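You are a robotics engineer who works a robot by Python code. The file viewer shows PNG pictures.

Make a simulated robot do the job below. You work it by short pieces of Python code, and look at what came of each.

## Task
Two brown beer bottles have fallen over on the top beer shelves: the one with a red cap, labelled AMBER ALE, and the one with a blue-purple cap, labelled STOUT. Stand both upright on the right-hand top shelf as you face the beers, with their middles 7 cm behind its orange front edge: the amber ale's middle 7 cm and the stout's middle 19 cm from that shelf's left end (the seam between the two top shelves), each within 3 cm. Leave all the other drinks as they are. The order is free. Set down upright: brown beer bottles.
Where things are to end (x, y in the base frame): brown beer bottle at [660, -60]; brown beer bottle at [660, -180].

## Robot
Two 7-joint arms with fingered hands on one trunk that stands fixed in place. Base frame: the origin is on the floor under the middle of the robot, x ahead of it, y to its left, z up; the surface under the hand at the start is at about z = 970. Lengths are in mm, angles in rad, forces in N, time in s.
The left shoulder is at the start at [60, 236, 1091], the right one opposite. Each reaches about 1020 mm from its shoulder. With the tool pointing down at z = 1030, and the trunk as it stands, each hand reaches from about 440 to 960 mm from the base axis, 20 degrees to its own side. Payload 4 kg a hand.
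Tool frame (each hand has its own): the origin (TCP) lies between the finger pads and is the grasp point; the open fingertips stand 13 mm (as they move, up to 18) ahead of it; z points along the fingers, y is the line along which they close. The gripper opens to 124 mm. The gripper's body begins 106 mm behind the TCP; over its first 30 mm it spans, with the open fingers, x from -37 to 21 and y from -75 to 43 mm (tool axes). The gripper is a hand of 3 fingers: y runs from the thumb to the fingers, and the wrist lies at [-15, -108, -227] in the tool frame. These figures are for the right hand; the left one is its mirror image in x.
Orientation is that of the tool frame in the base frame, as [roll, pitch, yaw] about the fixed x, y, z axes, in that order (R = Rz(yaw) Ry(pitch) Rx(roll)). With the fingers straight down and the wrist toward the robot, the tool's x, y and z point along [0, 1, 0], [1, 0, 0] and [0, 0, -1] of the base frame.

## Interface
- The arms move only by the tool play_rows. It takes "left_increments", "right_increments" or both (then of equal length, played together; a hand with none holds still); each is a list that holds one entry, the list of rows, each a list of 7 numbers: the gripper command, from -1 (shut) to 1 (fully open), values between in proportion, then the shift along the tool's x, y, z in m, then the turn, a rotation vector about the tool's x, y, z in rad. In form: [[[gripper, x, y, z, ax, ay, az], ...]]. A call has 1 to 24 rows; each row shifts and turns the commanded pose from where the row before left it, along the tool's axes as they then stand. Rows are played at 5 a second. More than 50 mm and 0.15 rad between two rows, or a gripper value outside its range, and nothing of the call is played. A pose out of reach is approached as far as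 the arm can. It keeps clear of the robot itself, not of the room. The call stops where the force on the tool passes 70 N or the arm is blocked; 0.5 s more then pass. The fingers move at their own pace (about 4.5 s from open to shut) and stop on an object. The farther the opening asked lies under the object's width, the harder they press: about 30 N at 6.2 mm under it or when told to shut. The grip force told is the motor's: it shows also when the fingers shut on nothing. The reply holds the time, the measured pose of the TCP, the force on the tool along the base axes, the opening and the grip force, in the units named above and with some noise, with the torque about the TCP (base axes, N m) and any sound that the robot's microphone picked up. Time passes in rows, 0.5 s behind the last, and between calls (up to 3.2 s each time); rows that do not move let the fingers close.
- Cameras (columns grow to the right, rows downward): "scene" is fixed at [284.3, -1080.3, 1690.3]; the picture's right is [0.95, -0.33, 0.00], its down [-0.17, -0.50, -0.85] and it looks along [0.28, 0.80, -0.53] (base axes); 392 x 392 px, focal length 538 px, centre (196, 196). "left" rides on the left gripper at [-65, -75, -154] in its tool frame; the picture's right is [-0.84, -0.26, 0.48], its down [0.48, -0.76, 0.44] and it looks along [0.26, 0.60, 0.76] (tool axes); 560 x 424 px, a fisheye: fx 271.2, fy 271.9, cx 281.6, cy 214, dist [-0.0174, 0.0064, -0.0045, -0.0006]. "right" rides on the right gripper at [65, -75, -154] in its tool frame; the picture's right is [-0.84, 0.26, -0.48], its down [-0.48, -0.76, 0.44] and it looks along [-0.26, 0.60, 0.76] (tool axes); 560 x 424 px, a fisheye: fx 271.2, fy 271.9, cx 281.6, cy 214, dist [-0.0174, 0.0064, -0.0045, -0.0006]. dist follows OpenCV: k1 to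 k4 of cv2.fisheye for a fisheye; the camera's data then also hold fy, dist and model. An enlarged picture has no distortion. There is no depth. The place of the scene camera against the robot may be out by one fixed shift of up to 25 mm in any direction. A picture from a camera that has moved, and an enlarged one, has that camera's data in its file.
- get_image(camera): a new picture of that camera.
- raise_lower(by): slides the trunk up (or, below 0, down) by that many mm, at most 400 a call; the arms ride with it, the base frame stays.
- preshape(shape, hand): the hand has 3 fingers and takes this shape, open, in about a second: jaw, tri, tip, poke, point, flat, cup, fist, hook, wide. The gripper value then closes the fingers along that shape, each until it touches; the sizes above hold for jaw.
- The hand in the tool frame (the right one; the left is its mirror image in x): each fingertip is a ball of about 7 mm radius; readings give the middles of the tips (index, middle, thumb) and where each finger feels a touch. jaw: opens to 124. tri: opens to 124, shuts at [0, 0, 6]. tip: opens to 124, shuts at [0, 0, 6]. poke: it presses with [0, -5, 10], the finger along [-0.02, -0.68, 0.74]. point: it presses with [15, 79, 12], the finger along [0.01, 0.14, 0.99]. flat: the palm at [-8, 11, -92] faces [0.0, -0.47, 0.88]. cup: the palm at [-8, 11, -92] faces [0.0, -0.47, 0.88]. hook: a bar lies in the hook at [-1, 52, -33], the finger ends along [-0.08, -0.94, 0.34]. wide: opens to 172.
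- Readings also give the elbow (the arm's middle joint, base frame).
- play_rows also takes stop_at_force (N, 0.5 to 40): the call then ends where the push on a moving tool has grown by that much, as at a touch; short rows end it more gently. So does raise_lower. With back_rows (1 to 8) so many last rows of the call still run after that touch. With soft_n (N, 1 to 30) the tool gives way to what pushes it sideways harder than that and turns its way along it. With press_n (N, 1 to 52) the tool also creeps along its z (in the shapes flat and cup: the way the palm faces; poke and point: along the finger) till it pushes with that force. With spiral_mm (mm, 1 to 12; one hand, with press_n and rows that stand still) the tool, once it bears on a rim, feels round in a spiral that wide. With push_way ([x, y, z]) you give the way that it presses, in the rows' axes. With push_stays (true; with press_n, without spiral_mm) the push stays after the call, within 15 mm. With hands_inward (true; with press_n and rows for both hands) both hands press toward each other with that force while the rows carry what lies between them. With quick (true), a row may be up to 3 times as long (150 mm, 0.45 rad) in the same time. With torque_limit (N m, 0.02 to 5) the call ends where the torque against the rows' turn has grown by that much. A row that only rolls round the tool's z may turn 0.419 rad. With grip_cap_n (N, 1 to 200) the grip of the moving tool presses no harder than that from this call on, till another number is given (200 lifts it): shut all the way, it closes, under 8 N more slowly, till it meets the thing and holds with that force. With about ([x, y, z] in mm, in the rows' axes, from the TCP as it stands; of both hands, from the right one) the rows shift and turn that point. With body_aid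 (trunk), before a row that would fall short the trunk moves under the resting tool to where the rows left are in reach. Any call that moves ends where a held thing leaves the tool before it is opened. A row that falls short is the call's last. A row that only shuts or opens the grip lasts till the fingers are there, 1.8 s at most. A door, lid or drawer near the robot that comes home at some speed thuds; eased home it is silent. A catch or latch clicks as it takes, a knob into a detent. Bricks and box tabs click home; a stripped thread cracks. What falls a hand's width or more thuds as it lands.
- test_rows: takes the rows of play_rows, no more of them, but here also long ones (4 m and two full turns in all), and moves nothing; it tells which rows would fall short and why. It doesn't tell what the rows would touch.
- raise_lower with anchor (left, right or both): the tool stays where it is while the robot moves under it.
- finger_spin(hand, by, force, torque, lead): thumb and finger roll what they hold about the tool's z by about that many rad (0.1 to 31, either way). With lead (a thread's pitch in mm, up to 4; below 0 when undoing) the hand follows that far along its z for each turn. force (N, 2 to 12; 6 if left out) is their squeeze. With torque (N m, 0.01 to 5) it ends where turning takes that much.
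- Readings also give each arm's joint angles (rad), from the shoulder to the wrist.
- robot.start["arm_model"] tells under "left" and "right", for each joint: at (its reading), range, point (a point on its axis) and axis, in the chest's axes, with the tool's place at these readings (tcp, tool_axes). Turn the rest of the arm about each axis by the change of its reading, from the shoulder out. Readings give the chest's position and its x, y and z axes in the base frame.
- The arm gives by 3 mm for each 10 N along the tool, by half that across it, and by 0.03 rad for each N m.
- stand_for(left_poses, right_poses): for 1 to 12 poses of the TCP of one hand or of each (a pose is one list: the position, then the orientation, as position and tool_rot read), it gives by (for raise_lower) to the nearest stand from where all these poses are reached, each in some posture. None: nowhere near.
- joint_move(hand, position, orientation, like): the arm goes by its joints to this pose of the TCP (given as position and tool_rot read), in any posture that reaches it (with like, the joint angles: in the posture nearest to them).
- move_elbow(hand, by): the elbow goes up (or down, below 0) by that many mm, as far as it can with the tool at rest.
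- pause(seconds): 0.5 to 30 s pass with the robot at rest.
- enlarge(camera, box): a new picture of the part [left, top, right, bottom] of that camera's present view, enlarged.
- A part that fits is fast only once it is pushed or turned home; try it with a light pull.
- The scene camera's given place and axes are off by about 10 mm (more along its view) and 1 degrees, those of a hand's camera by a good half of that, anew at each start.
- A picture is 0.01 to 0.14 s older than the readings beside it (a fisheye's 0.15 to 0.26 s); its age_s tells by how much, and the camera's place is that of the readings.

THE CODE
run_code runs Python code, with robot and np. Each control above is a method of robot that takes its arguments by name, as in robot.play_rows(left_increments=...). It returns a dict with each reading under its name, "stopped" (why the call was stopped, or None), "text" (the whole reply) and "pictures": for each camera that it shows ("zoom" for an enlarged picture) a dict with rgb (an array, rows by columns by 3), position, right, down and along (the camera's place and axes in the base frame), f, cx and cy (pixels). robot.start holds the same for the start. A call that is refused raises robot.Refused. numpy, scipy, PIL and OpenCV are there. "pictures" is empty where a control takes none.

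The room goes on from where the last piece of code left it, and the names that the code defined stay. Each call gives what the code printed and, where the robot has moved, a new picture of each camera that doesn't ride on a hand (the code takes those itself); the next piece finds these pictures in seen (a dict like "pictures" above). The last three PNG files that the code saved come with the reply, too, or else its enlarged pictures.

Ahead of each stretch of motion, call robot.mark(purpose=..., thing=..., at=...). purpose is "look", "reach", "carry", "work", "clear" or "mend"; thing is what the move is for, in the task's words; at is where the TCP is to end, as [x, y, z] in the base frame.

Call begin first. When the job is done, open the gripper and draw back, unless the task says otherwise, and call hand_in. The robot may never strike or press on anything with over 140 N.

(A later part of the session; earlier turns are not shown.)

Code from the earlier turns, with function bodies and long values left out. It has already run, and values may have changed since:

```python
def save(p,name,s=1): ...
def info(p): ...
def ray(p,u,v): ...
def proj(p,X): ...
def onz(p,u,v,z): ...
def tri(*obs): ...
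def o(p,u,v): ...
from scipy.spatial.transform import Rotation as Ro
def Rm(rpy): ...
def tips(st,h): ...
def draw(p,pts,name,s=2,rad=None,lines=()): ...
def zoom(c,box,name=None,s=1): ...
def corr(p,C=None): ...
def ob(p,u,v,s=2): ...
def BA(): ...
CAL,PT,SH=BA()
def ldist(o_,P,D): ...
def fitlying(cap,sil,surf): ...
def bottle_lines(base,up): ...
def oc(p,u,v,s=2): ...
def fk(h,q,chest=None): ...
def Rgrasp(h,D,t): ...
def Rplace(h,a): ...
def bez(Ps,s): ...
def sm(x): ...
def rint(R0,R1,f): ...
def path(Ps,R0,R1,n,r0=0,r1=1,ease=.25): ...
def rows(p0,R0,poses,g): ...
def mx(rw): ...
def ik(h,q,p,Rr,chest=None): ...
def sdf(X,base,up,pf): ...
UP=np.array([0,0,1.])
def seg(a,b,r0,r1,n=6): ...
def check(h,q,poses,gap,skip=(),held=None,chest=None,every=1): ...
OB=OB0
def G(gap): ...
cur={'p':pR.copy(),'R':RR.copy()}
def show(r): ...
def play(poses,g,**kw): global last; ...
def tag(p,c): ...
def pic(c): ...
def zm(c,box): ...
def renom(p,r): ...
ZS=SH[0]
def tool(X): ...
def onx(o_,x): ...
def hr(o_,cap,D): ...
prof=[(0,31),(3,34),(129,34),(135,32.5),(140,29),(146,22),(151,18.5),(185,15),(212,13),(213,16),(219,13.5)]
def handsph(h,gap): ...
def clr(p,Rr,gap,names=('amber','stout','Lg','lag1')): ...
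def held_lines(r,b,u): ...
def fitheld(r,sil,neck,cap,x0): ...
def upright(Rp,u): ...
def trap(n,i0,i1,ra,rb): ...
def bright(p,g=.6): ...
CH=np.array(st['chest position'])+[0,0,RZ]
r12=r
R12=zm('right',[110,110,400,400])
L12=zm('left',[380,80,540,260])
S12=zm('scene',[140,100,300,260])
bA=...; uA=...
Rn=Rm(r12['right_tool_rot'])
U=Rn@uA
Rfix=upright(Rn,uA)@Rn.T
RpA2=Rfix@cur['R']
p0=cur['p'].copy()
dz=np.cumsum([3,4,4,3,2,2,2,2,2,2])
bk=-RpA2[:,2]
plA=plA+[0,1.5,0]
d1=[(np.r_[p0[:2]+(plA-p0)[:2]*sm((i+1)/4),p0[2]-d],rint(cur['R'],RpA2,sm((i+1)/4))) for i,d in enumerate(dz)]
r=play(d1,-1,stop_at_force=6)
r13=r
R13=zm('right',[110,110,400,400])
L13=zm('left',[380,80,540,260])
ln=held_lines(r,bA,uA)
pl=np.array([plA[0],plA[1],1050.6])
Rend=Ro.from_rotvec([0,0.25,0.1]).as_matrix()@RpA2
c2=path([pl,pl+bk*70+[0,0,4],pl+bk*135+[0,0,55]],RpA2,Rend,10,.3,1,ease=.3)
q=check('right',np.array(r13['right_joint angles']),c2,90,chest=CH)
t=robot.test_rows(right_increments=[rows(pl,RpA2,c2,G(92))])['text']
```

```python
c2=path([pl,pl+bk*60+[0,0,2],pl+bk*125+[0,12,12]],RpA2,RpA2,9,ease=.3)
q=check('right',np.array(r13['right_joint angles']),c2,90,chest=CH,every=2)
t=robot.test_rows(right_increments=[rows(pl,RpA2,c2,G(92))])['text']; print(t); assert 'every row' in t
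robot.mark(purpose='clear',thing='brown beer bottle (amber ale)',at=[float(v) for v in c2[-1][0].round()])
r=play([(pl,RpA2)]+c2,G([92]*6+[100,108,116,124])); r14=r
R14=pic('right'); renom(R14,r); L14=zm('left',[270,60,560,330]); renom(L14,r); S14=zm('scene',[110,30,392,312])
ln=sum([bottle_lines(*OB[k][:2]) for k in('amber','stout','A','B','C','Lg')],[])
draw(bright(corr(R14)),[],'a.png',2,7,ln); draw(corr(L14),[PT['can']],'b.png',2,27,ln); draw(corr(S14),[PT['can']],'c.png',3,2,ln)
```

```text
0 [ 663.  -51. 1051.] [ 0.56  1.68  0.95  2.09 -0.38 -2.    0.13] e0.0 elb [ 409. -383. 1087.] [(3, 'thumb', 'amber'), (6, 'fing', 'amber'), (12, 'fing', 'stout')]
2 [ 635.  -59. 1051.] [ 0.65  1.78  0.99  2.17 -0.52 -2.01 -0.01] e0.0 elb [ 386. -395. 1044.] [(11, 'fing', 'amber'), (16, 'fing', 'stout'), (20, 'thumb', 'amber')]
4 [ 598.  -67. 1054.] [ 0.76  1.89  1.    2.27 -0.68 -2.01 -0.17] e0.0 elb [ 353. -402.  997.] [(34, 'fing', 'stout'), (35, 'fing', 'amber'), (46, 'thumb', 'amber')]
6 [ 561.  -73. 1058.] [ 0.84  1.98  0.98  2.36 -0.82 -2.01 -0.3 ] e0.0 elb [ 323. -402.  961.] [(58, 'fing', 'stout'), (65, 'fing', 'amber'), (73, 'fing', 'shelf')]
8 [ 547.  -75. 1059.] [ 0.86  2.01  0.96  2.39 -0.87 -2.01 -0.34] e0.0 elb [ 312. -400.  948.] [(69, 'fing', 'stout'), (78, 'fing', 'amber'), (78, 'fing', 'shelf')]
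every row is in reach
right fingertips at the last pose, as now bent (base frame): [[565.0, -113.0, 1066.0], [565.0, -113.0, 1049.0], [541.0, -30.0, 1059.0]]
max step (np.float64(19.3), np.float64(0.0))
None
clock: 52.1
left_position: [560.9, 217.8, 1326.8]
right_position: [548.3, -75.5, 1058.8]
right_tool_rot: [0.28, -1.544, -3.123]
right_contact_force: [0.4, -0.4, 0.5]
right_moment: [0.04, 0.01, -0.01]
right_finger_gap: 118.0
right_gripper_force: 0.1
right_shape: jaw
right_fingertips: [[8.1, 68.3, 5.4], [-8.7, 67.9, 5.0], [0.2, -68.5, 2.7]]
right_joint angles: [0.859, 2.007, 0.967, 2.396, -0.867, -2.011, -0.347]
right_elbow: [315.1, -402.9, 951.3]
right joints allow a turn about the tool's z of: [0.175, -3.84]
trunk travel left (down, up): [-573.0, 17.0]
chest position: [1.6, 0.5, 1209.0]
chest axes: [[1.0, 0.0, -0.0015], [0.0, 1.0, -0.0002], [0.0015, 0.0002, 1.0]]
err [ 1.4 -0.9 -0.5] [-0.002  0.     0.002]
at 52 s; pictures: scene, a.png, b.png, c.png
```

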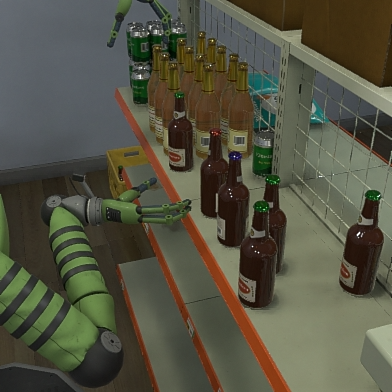

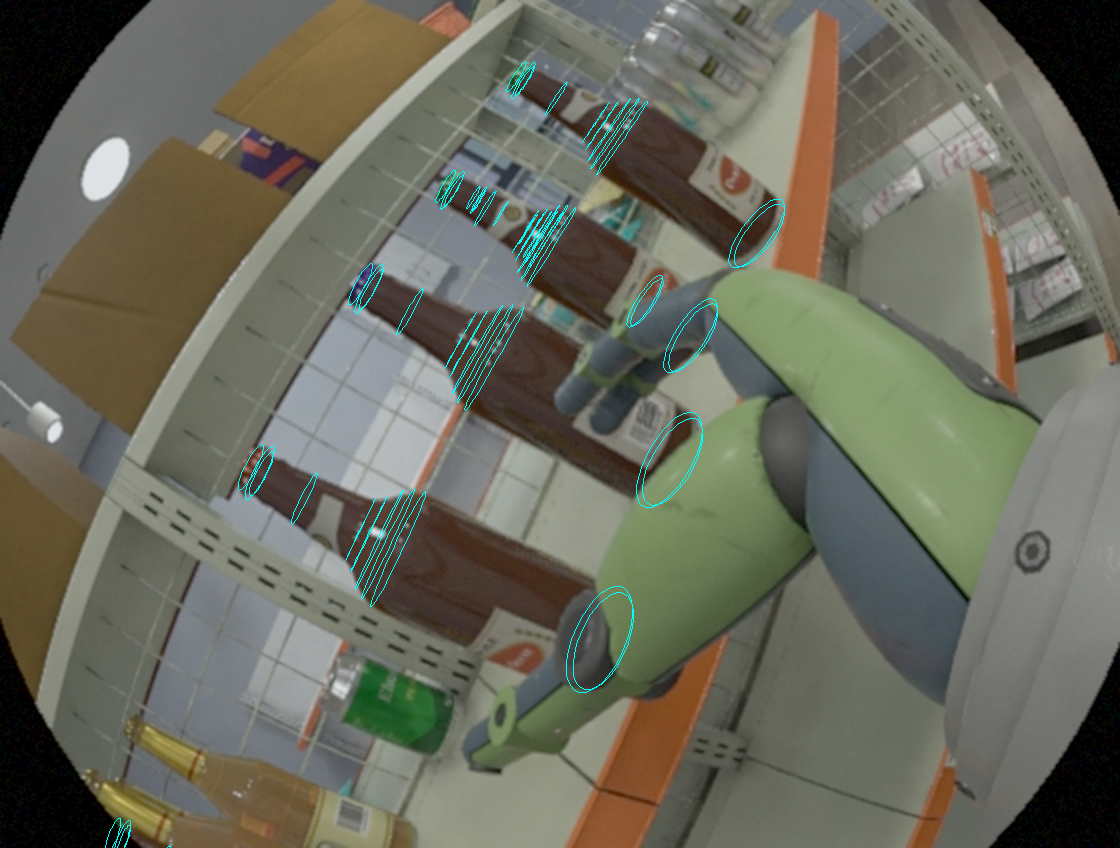

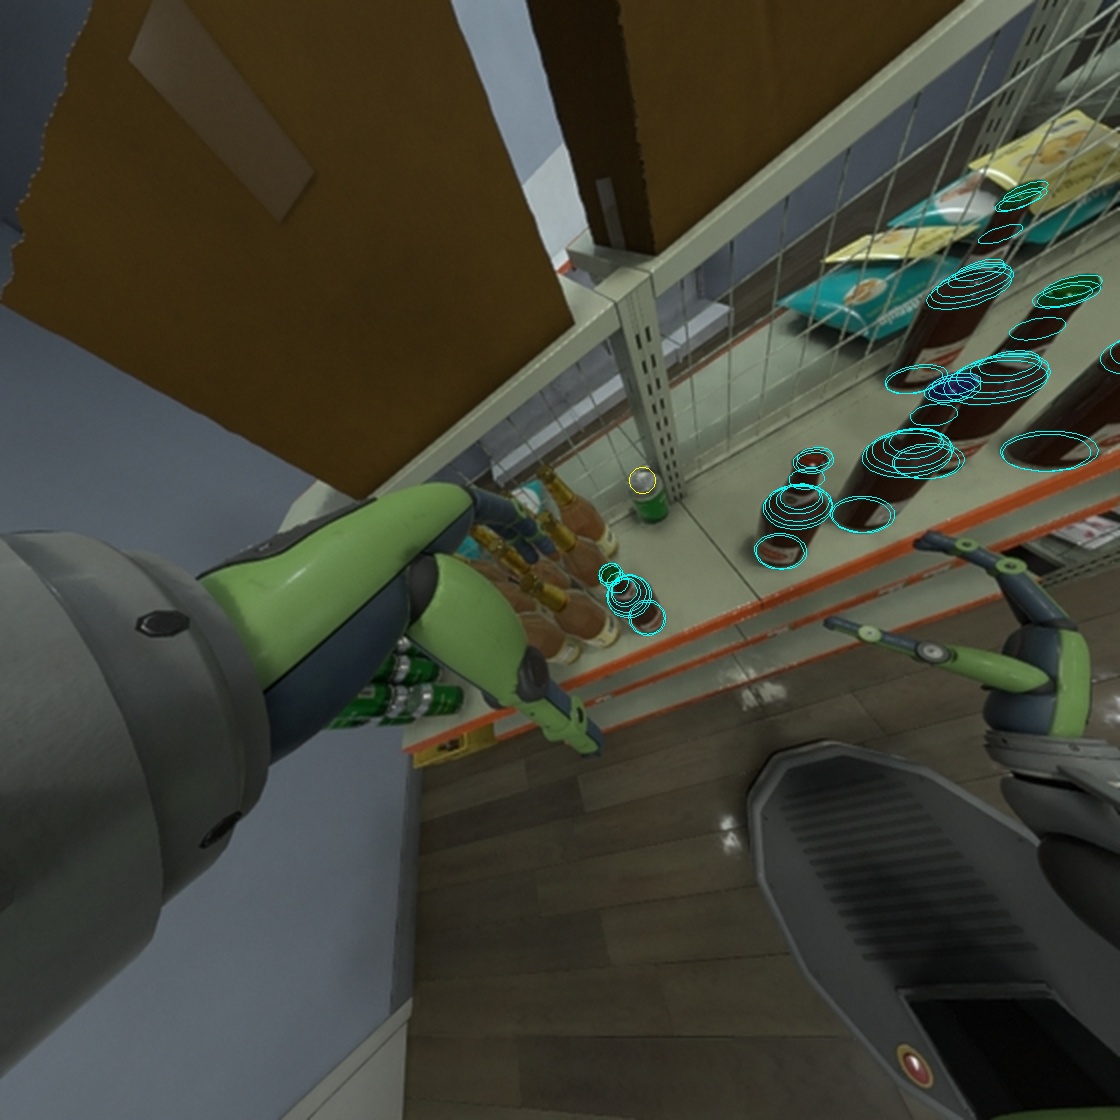

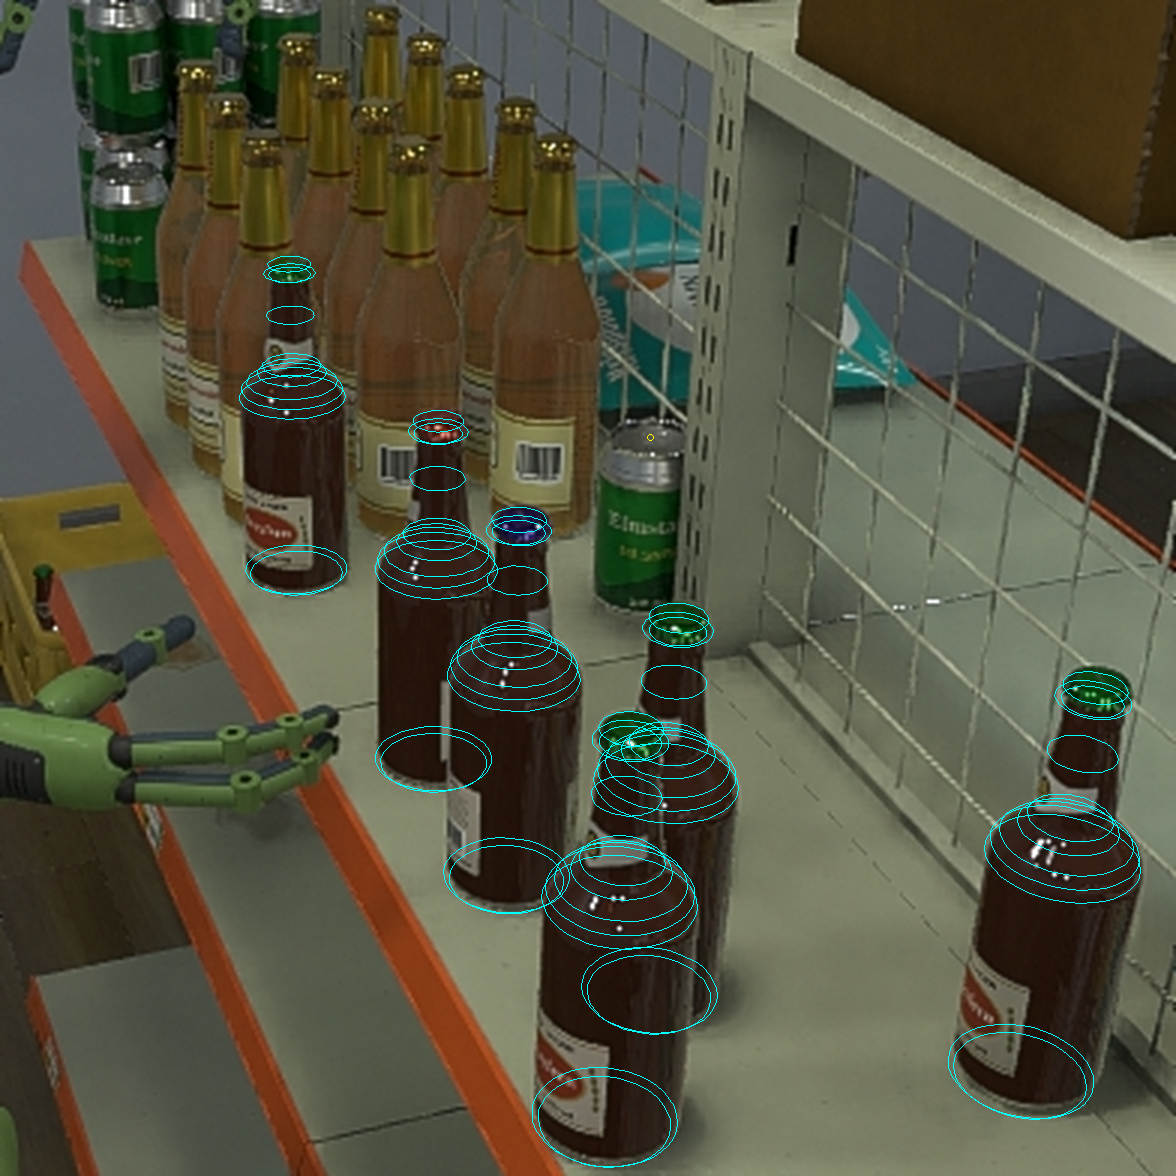

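Request:
hand_in()

```text
Handed in.
```

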